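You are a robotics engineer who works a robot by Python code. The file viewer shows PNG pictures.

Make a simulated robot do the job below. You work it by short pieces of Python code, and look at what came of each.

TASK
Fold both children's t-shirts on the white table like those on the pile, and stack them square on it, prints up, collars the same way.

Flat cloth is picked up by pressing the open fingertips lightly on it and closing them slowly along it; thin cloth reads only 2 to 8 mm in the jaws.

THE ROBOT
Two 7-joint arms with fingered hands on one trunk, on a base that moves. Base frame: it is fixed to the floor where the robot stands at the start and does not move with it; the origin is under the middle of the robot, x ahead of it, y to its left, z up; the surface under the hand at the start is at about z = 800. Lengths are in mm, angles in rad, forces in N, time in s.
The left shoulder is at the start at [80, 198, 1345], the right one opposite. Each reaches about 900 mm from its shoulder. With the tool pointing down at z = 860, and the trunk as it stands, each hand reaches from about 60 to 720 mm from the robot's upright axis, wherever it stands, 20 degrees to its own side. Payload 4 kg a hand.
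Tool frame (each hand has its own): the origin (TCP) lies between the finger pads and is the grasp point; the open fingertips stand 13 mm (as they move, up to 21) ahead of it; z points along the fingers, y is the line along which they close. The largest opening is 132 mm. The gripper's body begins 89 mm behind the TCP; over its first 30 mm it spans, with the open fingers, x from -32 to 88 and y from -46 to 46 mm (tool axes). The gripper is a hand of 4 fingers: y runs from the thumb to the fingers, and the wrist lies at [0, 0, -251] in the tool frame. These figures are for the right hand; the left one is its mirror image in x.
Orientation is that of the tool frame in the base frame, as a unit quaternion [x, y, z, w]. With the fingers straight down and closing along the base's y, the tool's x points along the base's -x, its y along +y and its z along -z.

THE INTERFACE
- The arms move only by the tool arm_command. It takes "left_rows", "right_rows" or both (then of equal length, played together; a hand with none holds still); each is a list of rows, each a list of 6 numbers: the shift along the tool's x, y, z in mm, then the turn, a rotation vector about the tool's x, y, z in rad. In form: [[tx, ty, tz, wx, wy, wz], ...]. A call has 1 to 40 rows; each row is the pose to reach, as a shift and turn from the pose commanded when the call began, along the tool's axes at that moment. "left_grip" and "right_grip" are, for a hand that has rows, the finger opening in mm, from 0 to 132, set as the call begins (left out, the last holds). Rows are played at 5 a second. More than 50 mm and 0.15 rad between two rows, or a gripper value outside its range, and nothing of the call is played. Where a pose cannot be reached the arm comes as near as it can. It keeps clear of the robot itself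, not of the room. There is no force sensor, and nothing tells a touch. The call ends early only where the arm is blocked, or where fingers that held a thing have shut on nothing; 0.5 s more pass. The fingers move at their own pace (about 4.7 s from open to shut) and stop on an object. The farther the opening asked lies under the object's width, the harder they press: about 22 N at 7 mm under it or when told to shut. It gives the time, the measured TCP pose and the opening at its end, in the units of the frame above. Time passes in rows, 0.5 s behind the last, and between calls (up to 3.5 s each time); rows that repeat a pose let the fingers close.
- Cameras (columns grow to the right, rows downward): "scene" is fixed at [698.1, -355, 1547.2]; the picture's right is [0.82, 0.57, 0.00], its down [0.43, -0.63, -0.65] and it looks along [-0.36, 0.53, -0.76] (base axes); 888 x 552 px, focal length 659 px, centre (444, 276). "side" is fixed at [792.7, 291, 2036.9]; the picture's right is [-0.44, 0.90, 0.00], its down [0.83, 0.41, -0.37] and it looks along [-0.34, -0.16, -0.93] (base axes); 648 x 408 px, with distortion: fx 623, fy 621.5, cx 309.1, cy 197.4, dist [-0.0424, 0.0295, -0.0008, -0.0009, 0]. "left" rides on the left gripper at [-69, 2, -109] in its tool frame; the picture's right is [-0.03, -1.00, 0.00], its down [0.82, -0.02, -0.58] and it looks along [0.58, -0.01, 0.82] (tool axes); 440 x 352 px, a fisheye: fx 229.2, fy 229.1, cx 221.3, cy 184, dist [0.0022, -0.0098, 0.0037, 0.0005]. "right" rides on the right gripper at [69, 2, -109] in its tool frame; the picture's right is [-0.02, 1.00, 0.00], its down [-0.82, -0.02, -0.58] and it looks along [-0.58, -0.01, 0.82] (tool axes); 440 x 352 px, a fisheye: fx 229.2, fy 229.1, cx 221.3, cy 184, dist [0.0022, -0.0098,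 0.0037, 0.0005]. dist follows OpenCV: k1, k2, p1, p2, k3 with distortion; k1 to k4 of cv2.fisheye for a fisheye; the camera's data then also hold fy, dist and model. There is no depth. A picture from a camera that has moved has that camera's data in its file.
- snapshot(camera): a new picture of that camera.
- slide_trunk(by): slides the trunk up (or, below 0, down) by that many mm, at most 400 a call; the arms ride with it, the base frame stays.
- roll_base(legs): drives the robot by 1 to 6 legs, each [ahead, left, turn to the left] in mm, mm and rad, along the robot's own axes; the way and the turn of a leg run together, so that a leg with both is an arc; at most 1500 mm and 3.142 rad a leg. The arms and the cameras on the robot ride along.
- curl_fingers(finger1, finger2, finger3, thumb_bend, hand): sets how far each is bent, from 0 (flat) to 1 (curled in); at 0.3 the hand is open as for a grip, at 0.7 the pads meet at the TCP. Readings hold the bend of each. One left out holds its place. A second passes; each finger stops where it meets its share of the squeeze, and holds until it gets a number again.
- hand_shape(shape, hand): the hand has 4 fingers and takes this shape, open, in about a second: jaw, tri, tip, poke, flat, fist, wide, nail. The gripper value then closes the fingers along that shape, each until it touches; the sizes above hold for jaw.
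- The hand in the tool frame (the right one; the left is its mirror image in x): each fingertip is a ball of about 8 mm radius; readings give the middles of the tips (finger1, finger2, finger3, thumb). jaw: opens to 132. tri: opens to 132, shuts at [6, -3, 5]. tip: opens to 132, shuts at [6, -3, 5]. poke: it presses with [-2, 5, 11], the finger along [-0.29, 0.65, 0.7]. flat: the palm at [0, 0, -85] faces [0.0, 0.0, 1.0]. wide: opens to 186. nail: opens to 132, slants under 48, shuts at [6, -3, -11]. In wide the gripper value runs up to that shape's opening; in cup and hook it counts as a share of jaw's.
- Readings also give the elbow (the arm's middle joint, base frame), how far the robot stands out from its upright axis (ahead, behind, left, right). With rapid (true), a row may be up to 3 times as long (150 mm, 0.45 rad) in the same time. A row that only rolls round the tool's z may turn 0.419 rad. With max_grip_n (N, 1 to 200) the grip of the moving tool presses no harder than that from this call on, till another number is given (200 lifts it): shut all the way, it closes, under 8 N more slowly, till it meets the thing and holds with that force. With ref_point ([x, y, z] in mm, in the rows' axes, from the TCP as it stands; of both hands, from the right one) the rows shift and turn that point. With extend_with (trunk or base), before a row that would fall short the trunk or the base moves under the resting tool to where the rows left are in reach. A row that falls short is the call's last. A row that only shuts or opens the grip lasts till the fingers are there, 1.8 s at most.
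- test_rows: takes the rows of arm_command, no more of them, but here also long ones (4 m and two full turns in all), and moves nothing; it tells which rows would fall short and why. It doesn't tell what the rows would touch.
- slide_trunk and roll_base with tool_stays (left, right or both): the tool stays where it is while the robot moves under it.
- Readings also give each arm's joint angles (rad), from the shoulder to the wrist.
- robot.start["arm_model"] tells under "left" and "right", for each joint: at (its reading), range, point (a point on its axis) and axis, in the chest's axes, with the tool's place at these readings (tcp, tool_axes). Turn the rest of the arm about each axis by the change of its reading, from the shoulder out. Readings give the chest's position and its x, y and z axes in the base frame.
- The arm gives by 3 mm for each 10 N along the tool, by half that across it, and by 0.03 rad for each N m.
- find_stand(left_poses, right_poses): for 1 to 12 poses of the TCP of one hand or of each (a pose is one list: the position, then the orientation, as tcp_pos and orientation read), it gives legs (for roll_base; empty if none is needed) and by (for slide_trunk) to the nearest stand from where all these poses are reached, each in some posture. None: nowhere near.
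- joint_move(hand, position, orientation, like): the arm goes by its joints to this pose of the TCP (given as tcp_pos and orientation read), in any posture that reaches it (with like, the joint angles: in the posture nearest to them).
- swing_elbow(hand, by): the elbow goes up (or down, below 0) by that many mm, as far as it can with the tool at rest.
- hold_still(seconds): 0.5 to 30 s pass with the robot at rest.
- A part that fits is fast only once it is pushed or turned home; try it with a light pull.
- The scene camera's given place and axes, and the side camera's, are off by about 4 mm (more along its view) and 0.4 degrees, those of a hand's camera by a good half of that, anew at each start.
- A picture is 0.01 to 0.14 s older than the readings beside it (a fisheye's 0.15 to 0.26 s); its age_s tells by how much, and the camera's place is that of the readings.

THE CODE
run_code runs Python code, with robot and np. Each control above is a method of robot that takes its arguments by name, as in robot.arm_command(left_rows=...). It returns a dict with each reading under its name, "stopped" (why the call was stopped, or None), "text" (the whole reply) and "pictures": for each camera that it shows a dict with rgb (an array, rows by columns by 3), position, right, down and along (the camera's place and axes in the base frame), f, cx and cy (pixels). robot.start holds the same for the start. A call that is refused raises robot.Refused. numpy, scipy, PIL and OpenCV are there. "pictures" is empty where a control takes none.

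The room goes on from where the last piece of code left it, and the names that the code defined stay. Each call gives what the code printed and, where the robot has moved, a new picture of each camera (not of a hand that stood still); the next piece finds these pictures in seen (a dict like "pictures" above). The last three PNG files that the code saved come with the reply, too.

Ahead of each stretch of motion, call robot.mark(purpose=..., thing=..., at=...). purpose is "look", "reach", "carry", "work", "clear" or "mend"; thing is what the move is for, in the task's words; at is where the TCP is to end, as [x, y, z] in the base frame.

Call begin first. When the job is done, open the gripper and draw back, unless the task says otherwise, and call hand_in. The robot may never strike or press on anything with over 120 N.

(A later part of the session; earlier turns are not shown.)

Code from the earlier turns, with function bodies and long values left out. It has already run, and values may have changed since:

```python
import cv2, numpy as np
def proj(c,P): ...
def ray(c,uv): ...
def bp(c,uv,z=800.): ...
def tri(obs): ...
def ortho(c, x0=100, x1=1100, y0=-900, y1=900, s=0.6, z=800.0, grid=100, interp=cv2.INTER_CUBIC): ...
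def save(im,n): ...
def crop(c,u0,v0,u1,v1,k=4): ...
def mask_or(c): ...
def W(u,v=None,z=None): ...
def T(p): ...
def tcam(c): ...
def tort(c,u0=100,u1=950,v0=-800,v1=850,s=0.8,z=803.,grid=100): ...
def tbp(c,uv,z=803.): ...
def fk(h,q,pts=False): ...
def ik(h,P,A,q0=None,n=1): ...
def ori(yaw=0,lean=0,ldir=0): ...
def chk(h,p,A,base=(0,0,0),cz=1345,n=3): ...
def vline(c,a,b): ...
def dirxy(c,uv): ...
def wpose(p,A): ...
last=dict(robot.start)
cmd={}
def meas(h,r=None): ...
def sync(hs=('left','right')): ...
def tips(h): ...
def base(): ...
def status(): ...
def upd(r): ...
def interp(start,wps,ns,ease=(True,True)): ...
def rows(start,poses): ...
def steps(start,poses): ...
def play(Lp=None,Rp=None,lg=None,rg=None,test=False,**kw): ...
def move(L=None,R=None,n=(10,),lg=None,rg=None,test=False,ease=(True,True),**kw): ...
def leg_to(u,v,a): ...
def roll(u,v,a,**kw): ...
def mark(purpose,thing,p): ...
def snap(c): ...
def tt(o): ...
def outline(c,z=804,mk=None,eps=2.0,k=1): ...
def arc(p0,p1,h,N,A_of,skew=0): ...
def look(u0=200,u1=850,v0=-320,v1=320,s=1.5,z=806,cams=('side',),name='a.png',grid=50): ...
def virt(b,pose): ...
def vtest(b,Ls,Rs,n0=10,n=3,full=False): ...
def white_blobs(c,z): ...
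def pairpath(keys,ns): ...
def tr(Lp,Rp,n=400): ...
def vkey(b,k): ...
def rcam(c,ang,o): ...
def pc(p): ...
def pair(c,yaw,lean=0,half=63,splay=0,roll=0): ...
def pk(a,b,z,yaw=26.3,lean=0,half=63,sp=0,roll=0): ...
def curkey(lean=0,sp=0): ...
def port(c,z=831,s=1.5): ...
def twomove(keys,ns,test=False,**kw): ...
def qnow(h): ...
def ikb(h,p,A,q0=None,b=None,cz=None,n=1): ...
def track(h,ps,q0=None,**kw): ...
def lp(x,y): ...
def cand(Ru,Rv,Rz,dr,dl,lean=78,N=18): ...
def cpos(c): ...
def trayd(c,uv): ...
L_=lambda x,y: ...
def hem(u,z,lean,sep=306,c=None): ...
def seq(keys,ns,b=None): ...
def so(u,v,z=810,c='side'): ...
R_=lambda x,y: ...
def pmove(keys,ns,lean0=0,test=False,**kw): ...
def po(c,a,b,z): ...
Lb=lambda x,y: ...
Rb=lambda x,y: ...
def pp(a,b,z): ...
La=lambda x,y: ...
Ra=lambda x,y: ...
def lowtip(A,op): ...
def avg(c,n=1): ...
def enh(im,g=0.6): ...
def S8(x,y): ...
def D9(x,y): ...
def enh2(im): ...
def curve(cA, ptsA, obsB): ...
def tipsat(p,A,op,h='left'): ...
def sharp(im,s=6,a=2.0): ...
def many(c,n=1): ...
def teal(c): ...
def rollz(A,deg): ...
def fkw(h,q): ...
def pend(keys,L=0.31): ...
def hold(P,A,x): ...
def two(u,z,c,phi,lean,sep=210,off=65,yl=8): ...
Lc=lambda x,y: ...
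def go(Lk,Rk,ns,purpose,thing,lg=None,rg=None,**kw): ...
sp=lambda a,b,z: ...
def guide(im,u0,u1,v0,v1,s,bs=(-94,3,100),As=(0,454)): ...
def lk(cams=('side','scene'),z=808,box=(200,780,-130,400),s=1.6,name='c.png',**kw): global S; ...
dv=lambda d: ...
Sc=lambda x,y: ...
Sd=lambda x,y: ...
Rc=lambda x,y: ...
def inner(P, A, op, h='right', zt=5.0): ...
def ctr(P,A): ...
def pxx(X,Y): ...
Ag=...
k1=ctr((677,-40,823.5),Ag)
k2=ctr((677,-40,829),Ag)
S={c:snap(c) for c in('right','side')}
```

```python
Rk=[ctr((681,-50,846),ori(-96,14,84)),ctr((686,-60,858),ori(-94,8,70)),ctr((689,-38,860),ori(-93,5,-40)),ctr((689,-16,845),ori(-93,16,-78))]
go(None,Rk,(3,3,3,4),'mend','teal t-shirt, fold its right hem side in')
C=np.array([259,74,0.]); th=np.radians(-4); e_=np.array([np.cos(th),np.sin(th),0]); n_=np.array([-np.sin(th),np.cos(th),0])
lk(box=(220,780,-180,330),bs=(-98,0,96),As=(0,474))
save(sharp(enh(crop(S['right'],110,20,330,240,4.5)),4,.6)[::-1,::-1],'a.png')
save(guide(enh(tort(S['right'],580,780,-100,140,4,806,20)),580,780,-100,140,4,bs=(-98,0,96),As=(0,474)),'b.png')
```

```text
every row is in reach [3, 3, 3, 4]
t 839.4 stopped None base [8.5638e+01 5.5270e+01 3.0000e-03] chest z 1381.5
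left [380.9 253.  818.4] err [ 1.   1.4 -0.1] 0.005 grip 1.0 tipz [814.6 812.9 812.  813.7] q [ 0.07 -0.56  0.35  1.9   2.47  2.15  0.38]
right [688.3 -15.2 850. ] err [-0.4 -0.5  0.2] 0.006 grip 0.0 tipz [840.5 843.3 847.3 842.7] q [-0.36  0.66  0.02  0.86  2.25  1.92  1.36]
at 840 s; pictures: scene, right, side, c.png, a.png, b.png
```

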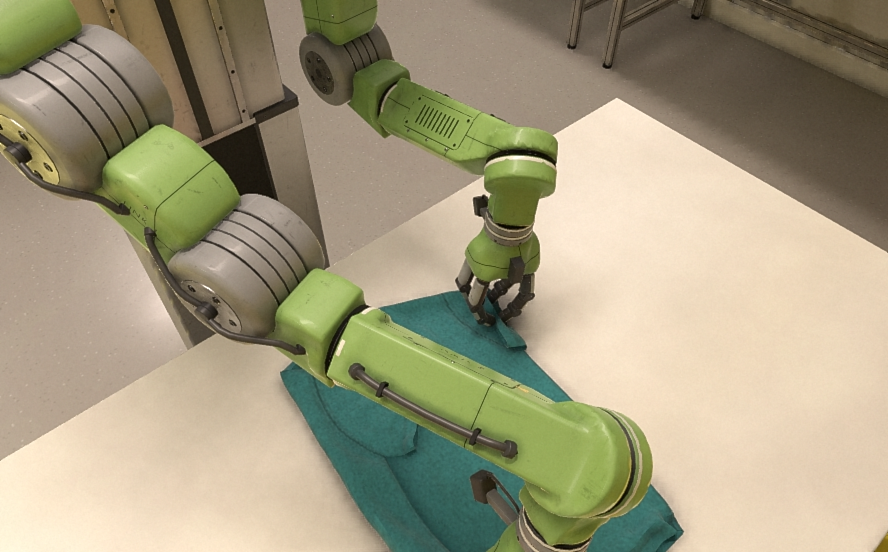

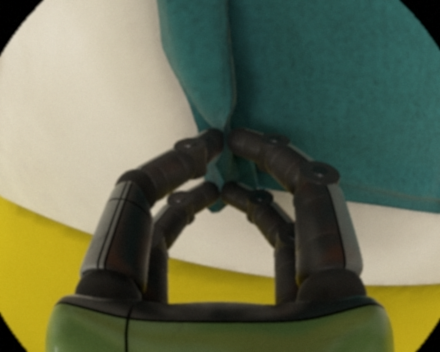

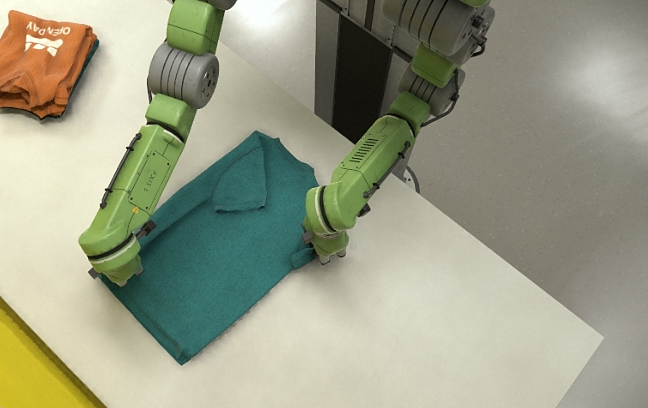

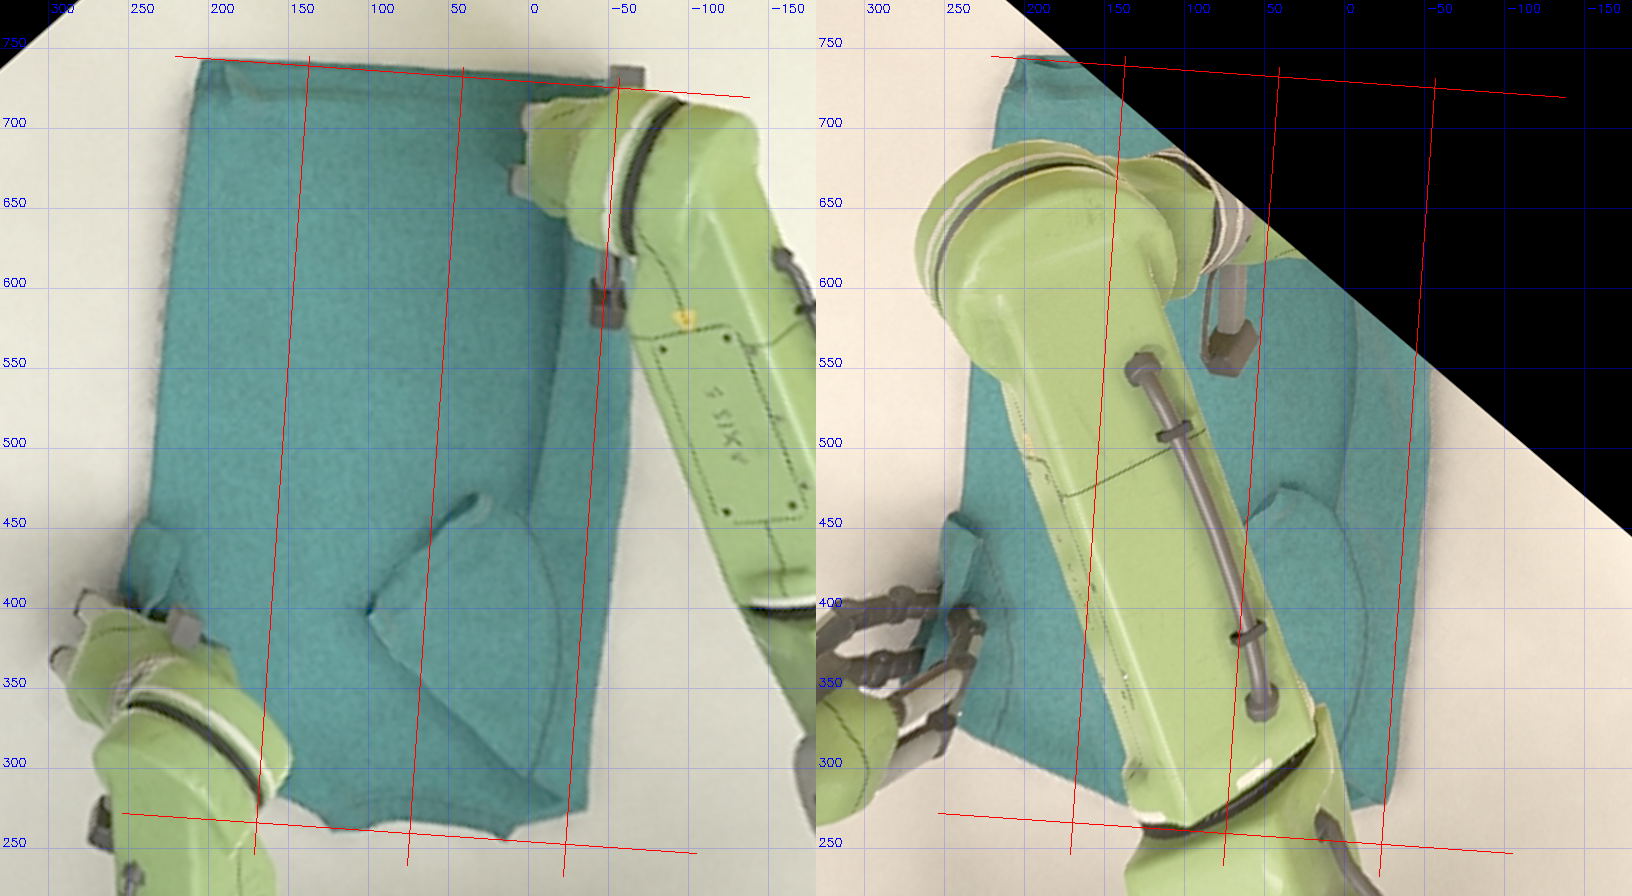

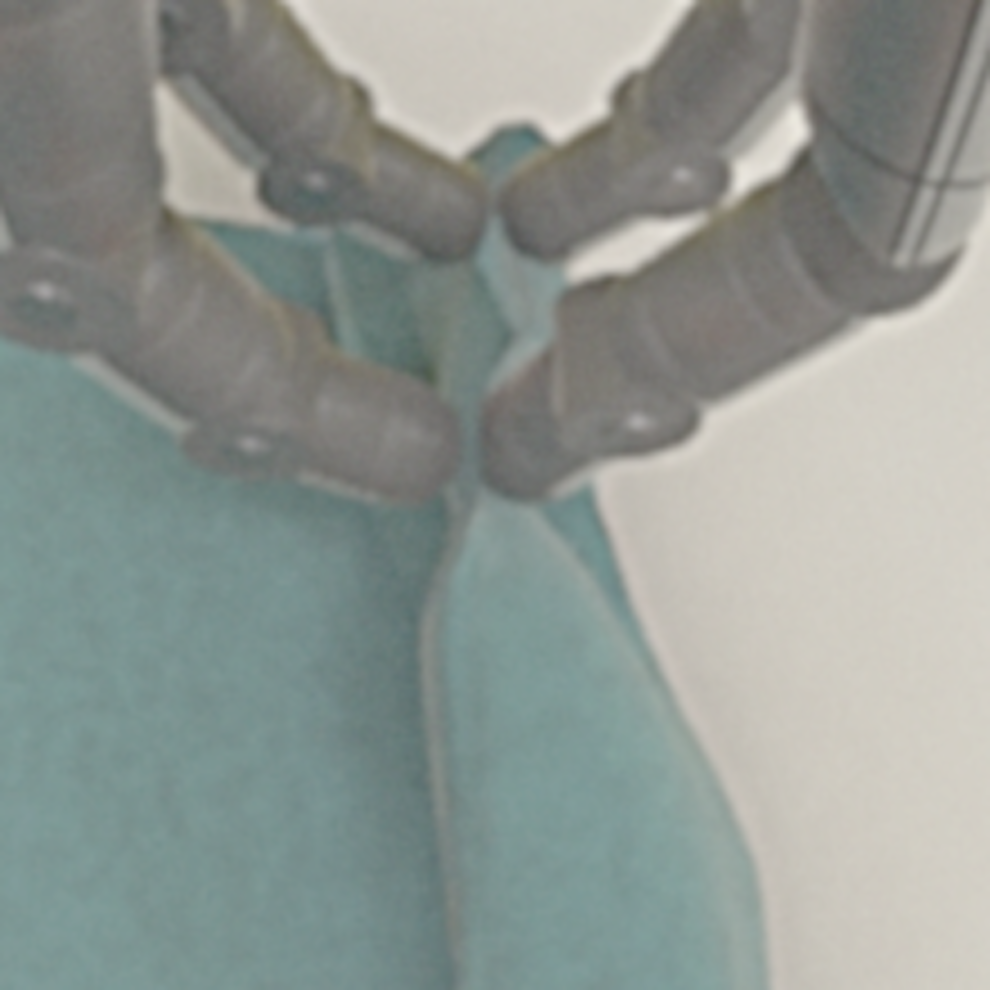

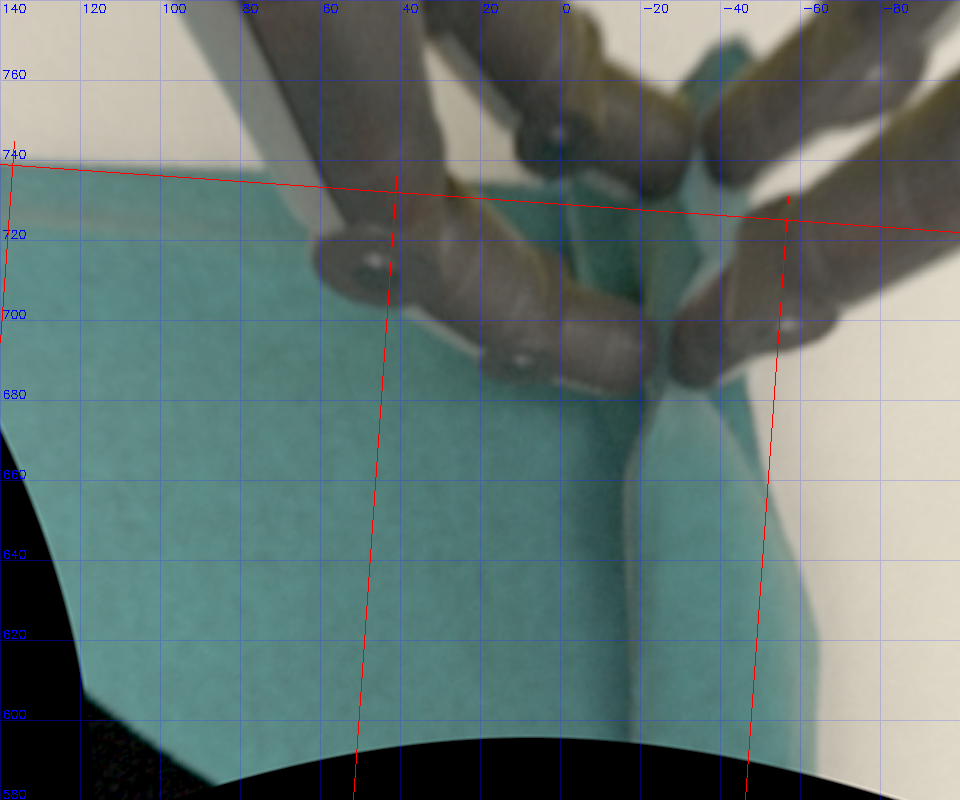

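```python
Rk=[ctr((691,4,842),ori(-92,20,-82)),ctr((692,24,832),ori(-91,22,-82))]
go(None,Rk,(3,3),'mend','teal t-shirt, fold its right hem side in')
lk(box=(220,780,-180,330),bs=(-98,0,96),As=(0,474))
save(sharp(enh(crop(S['right'],110,20,330,240,4.5)),4,.6)[::-1,::-1],'a.png')
save(guide(enh(tort(S['right'],580,780,-100,140,4,806,20)),580,780,-100,140,4,bs=(-98,0,96),As=(0,474)),'b.png')
```

```text
every row is in reach [3, 3]
t 841.6 stopped None base [8.5638e+01 5.5270e+01 3.0000e-03] chest z 1381.5
left [380.9 253.1 818.4] err [ 1.   1.5 -0.1] 0.005 grip 1.0 tipz [814.6 812.9 812.  813.7] q [ 0.08 -0.56  0.35  1.9   2.47  2.15  0.38]
right [689.6  25.  837.1] err [-2.1 -0.9  0.5] 0.006 grip 0.0 tipz [826.9 830.4 835.4 830.6] q [-0.47  1.   -0.18  0.43  2.28  1.66  1.65]
at 842 s; pictures: scene, right, side, c.png, a.png, b.png
```

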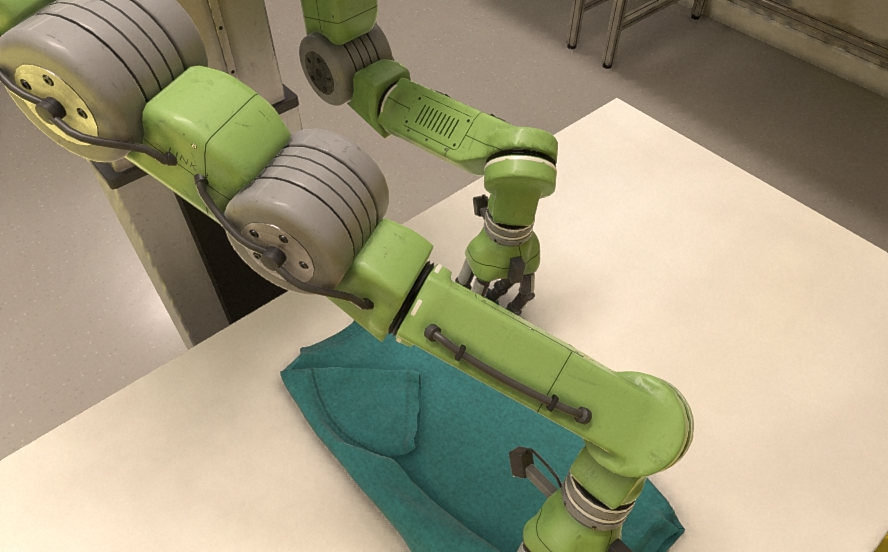

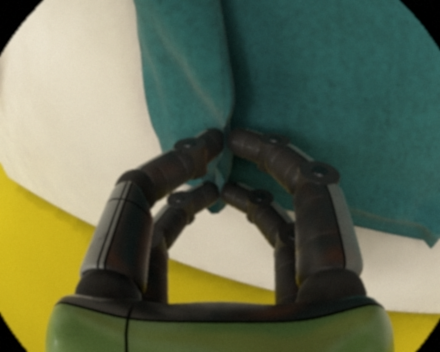

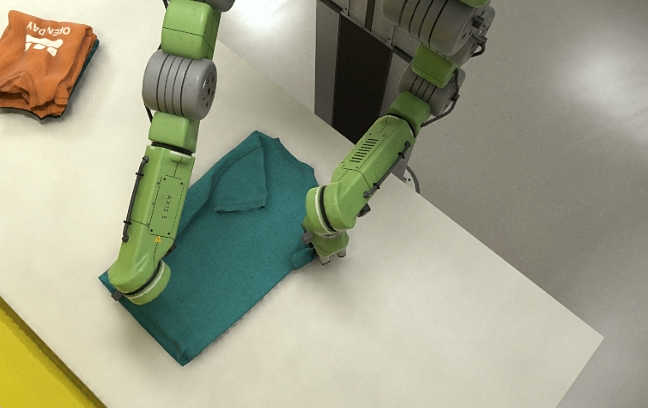

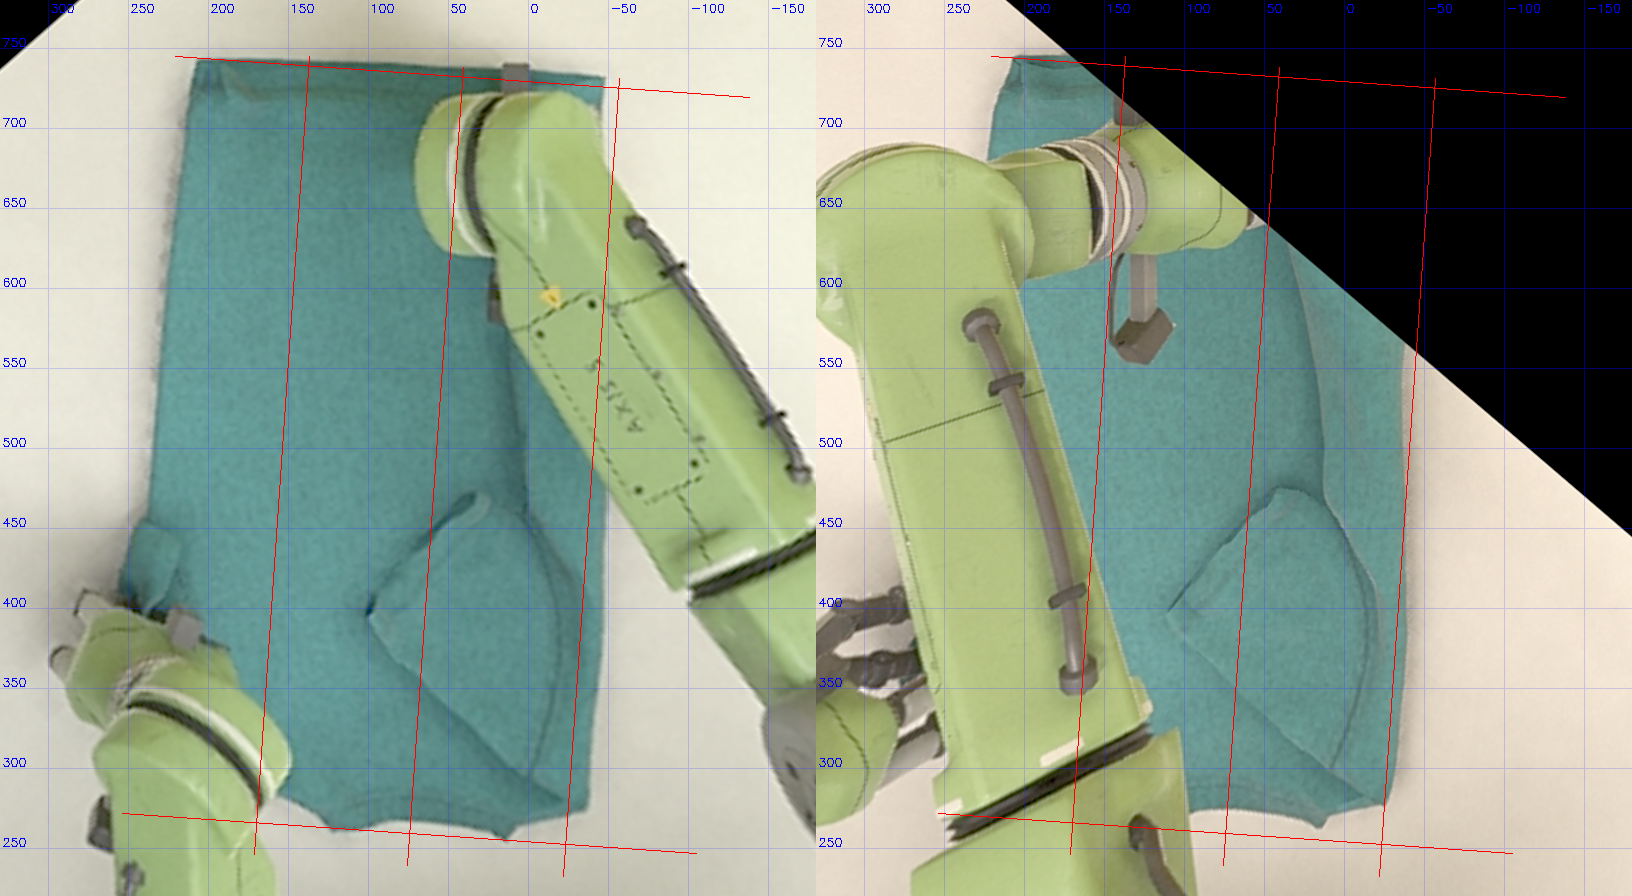

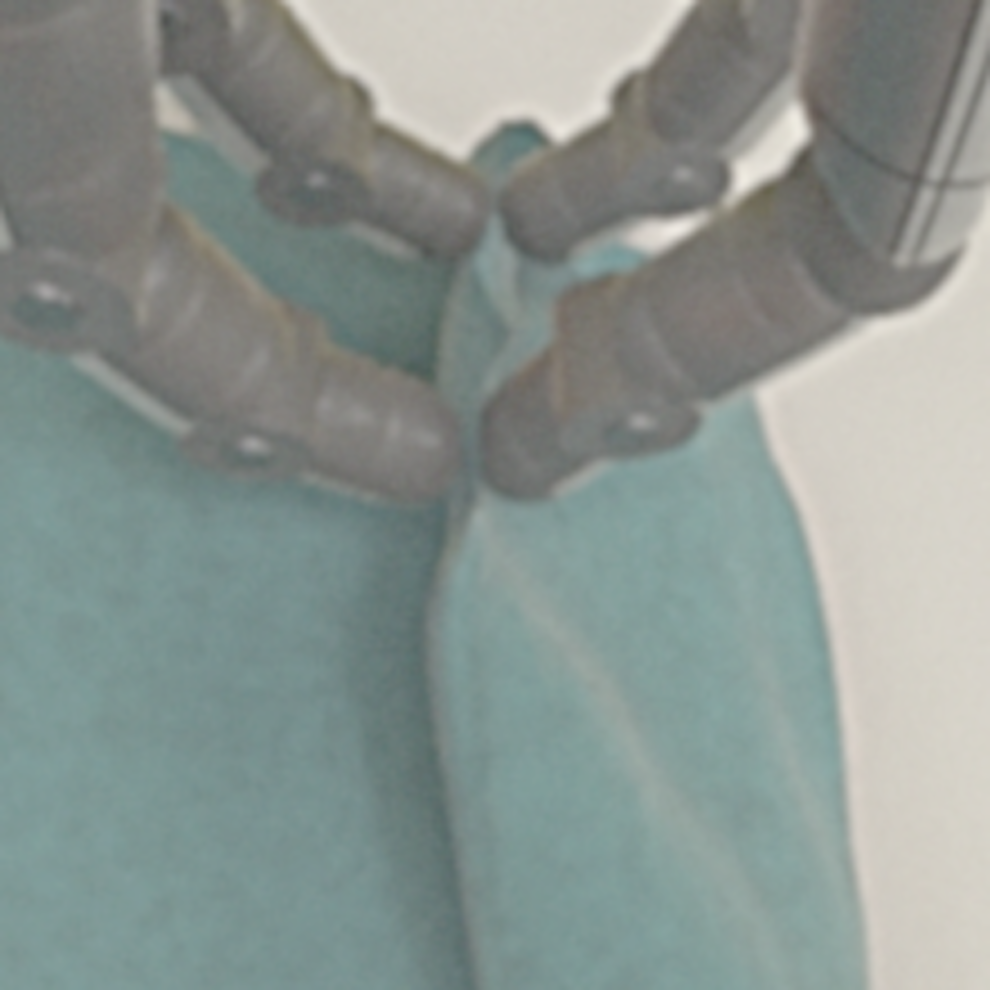

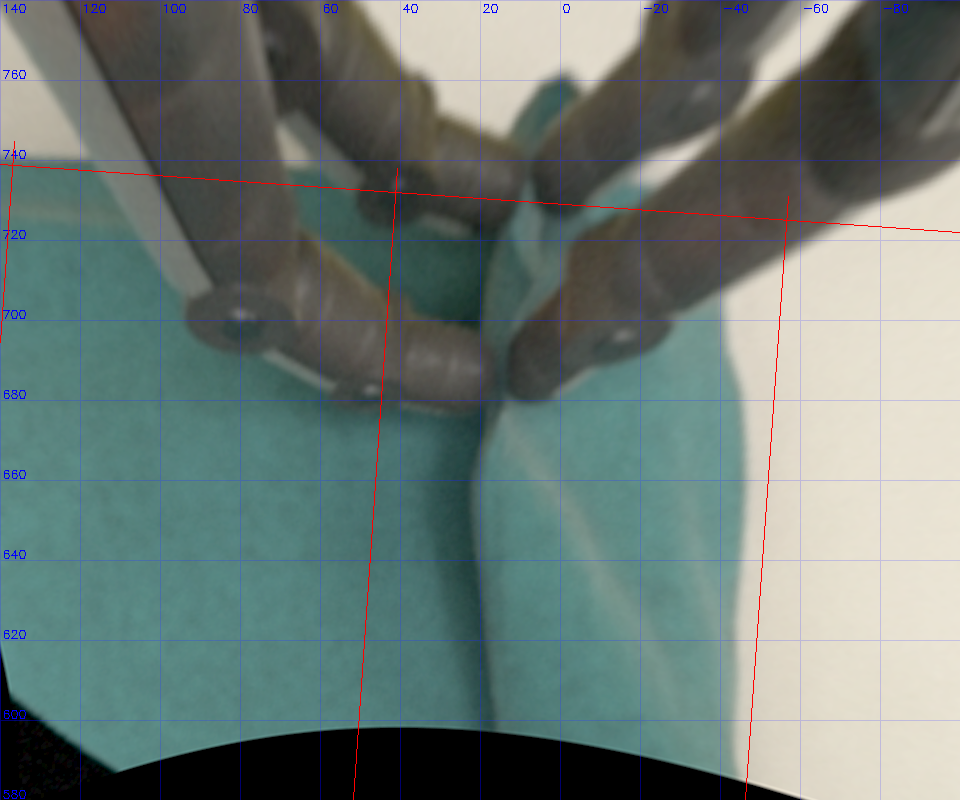

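```python
Rk=[ctr((692,26,831),ori(-91,14,-78)),ctr((696,32,827),ori(-91,5,-20)),ctr((698,72,826),ori(-91,4,0)),ctr((690,78,868),ori(-92,4,0)),ctr((640,20,905),ori(-95,3,0))]
go(None,Rk,(3,3,4,3,4),'clear','teal t-shirt, its right hem corner',rg=24)
lk(box=(220,780,-180,330),bs=(-98,0,96),As=(0,474))
save(guide(enh(tort(S['right'],560,780,-100,140,4,808,20)),560,780,-100,140,4,bs=(-98,0,96),As=(0,474)),'b.png')
```

```text
every row is in reach [3, 3, 4, 3, 4]
t 845.5 stopped None base [8.5638e+01 5.5270e+01 3.0000e-03] chest z 1381.5
left [381.  253.  818.3] err [ 1.1  1.4 -0.2] 0.005 grip 1.0 tipz [814.5 812.8 811.9 813.6] q [ 0.08 -0.56  0.35  1.9   2.47  2.15  0.38]
right [639.4  19.8 909.8] err [-0.4 -0.2 -0.2] 0.008 grip 24.4 tipz [903.6 906.3 905.9 903.8] q [-0.33  0.34  0.27  1.26  2.29  2.3   1.14]
at 845 s; pictures: scene, right, side, c.png, b.png
```

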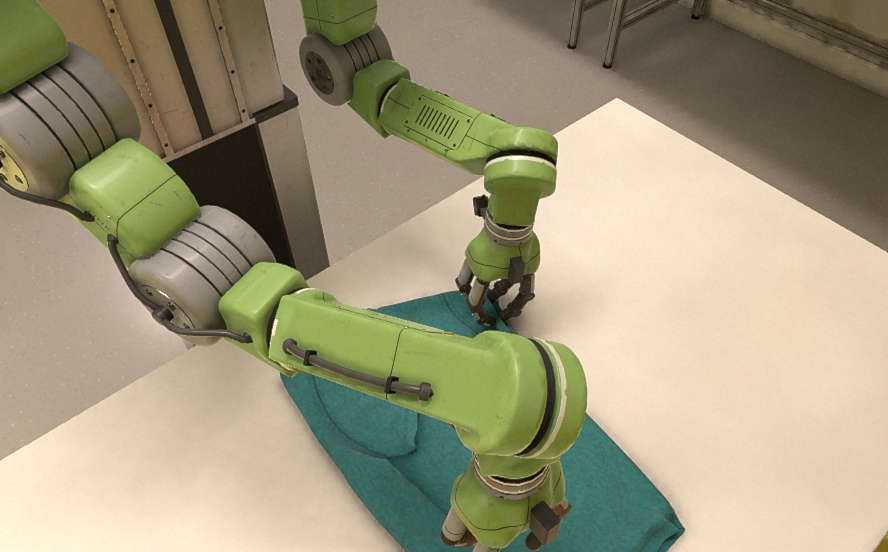

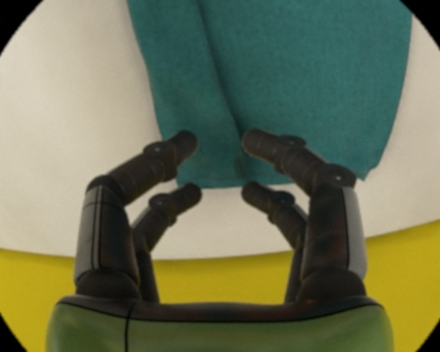

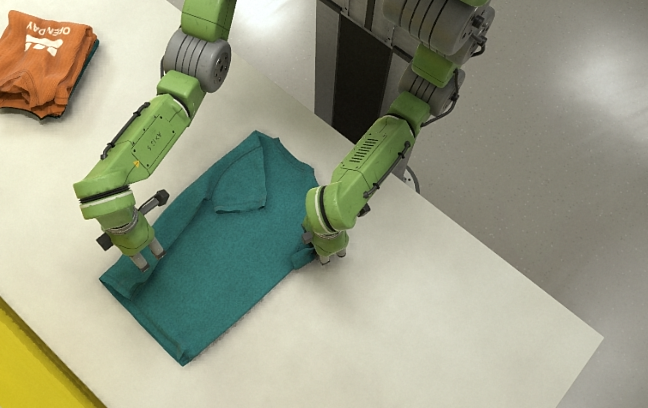

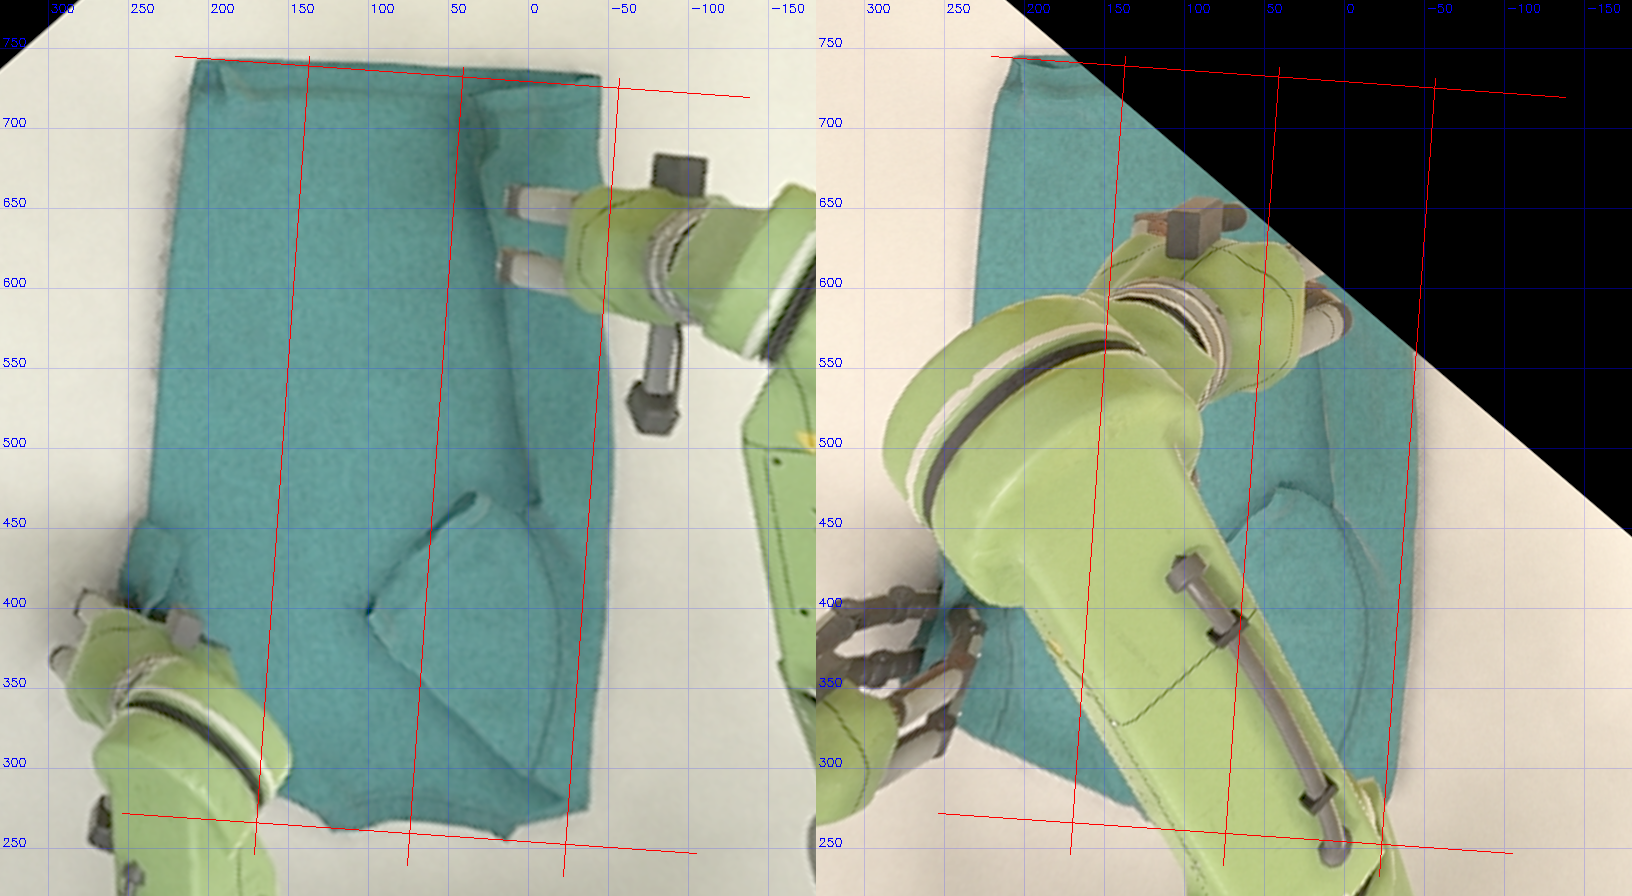

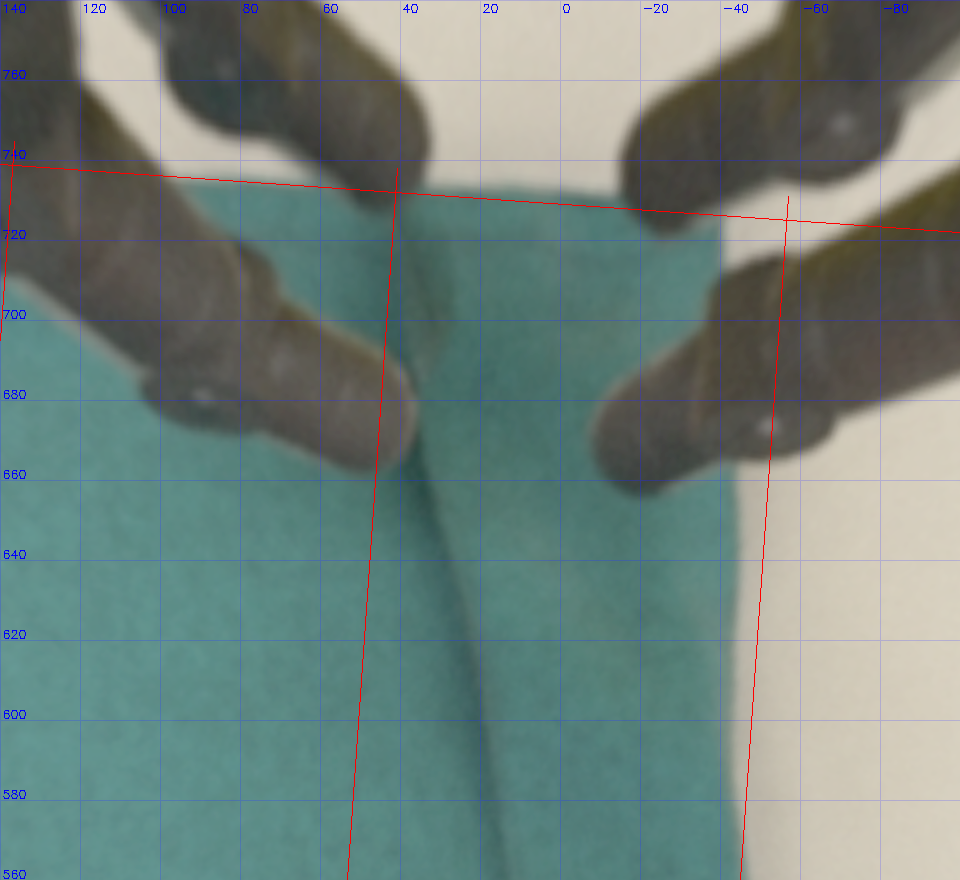

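```python
C=np.array([259,63,0.]); th=np.radians(-1.0); e_=np.array([np.cos(th),np.sin(th),0]); n_=np.array([-np.sin(th),np.cos(th),0])
Lk=[((380,231,853),ori(74,5,90)),((380,175,882),ori(87,6,98)),((379,125,868),ori(101,11,106)),((379,100,844),ori(109,14,110))]
Rk=[((632,-15,915),ori(-95,3,0)),((622,-70,922),ori(-94,3,0)),((615,-115,927),ori(-93,3,0)),((612,-130,928),ori(-93,3,0))]
go(Lk,Rk,(4,4,4,4),'work','teal t-shirt, fold its left side in')
lk(box=(220,780,-180,330),bs=(-97,0,97),As=(0,474))
save(enh(crop(S['left'],0,0,440,352,2.5)[::-1,::-1]),'a.png')
```

```text
every row is in reach [4, 4, 4, 4]
t 849.1 stopped None base [8.5638e+01 5.5270e+01 3.0000e-03] chest z 1381.5
left [379.9 100.5 843.2] err [ 0.9  0.5 -0.8] 0.005 grip 0.7 tipz [836.2 835.1 839.7 839.4] q [-0.74 -0.27  0.37  1.69  1.88  2.69  1.46]
right [ 612.4 -131.2  928. ] err [ 0.4 -1.2  0. ] 0.007 grip 24.4 tipz [921.7 924.6 924.2 921.9] q [-0.02  0.09  0.47  1.42  2.16  2.5   0.65]
at 849 s; pictures: scene, right, left, side, c.png, a.png
```

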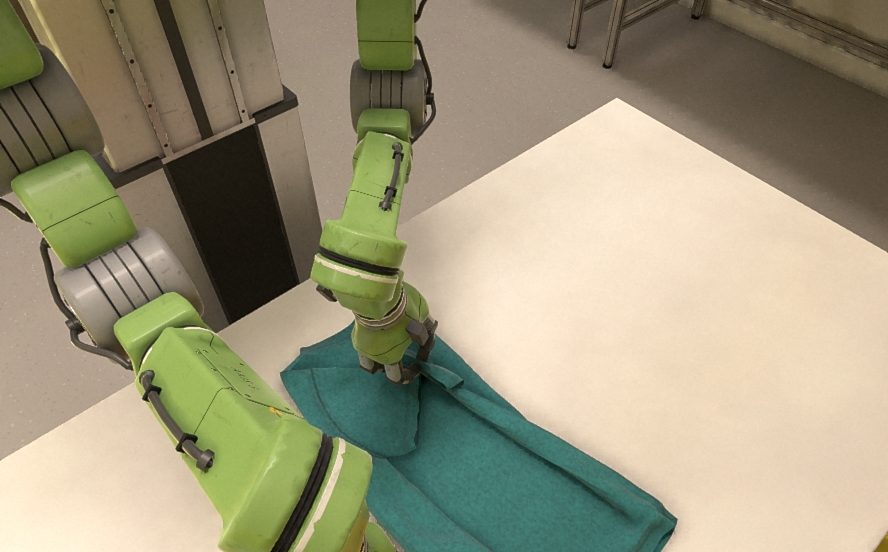

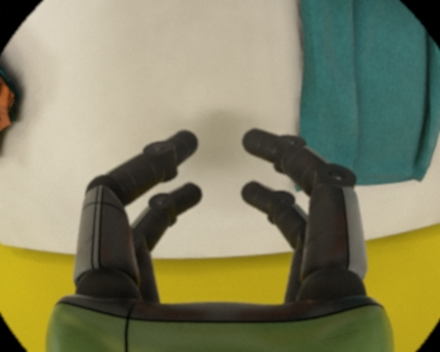

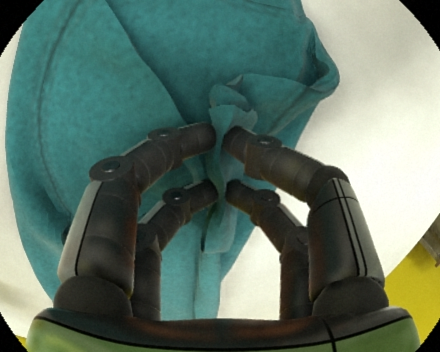

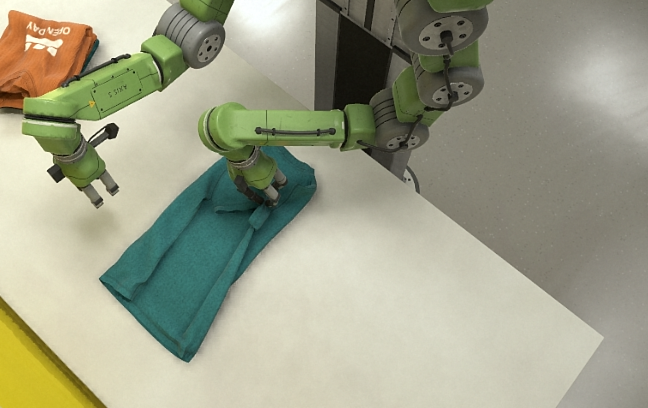

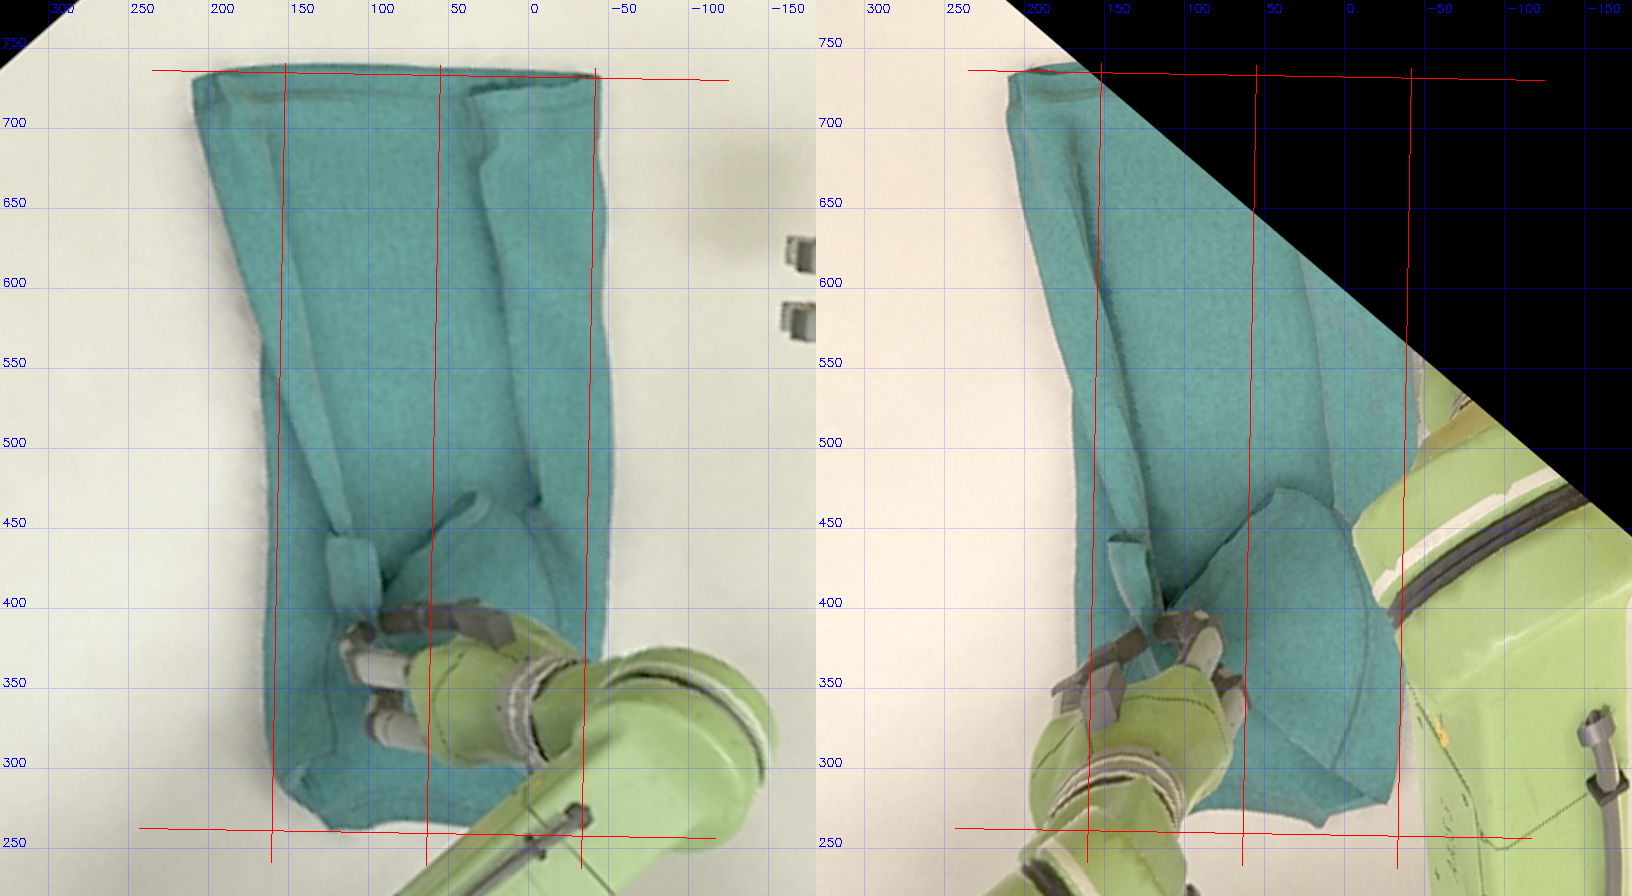

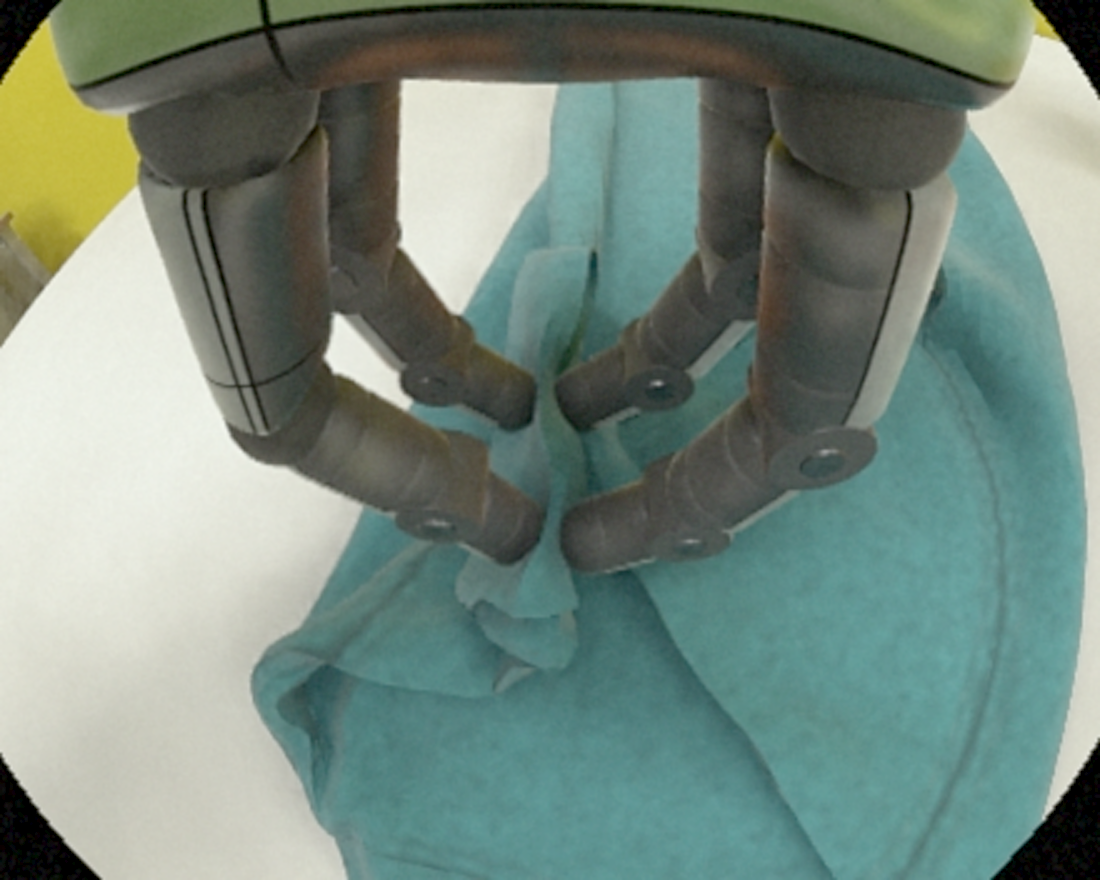

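```python
go([((379,80,837),ori(111,16,110))],None,(4,),'work','teal t-shirt, fold its left side in')
lk(box=(220,780,-100,280),bs=(-97,0,97),As=(0,474),s=2)
save(sharp(enh(crop(S['scene'],340,290,700,552,3.2)),3,.6),'a.png')
save(sharp(enh(crop(S['left'],130,20,380,330,3.2)),3,.6)[::-1,::-1],'b.png')
```

```text
every row is in reach [4]
t 850.5 stopped None base [8.5638e+01 5.5270e+01 3.0000e-03] chest z 1381.5
left [379.7  80.8 836.3] err [ 0.7  0.8 -0.7] 0.004 grip 0.7 tipz [828.8 828.2 833.3 832.6] q [-0.8  -0.19  0.34  1.62  1.86  2.7   1.54]
right [ 612.2 -131.3  927.4] err [ 0.2 -1.3 -0.6] 0.009 grip 24.4 tipz [921.2 924.  923.5 921.3] q [-0.02  0.09  0.47  1.42  2.16  2.5   0.66]
at 851 s; pictures: scene, left, side, c.png, a.png, b.png
```

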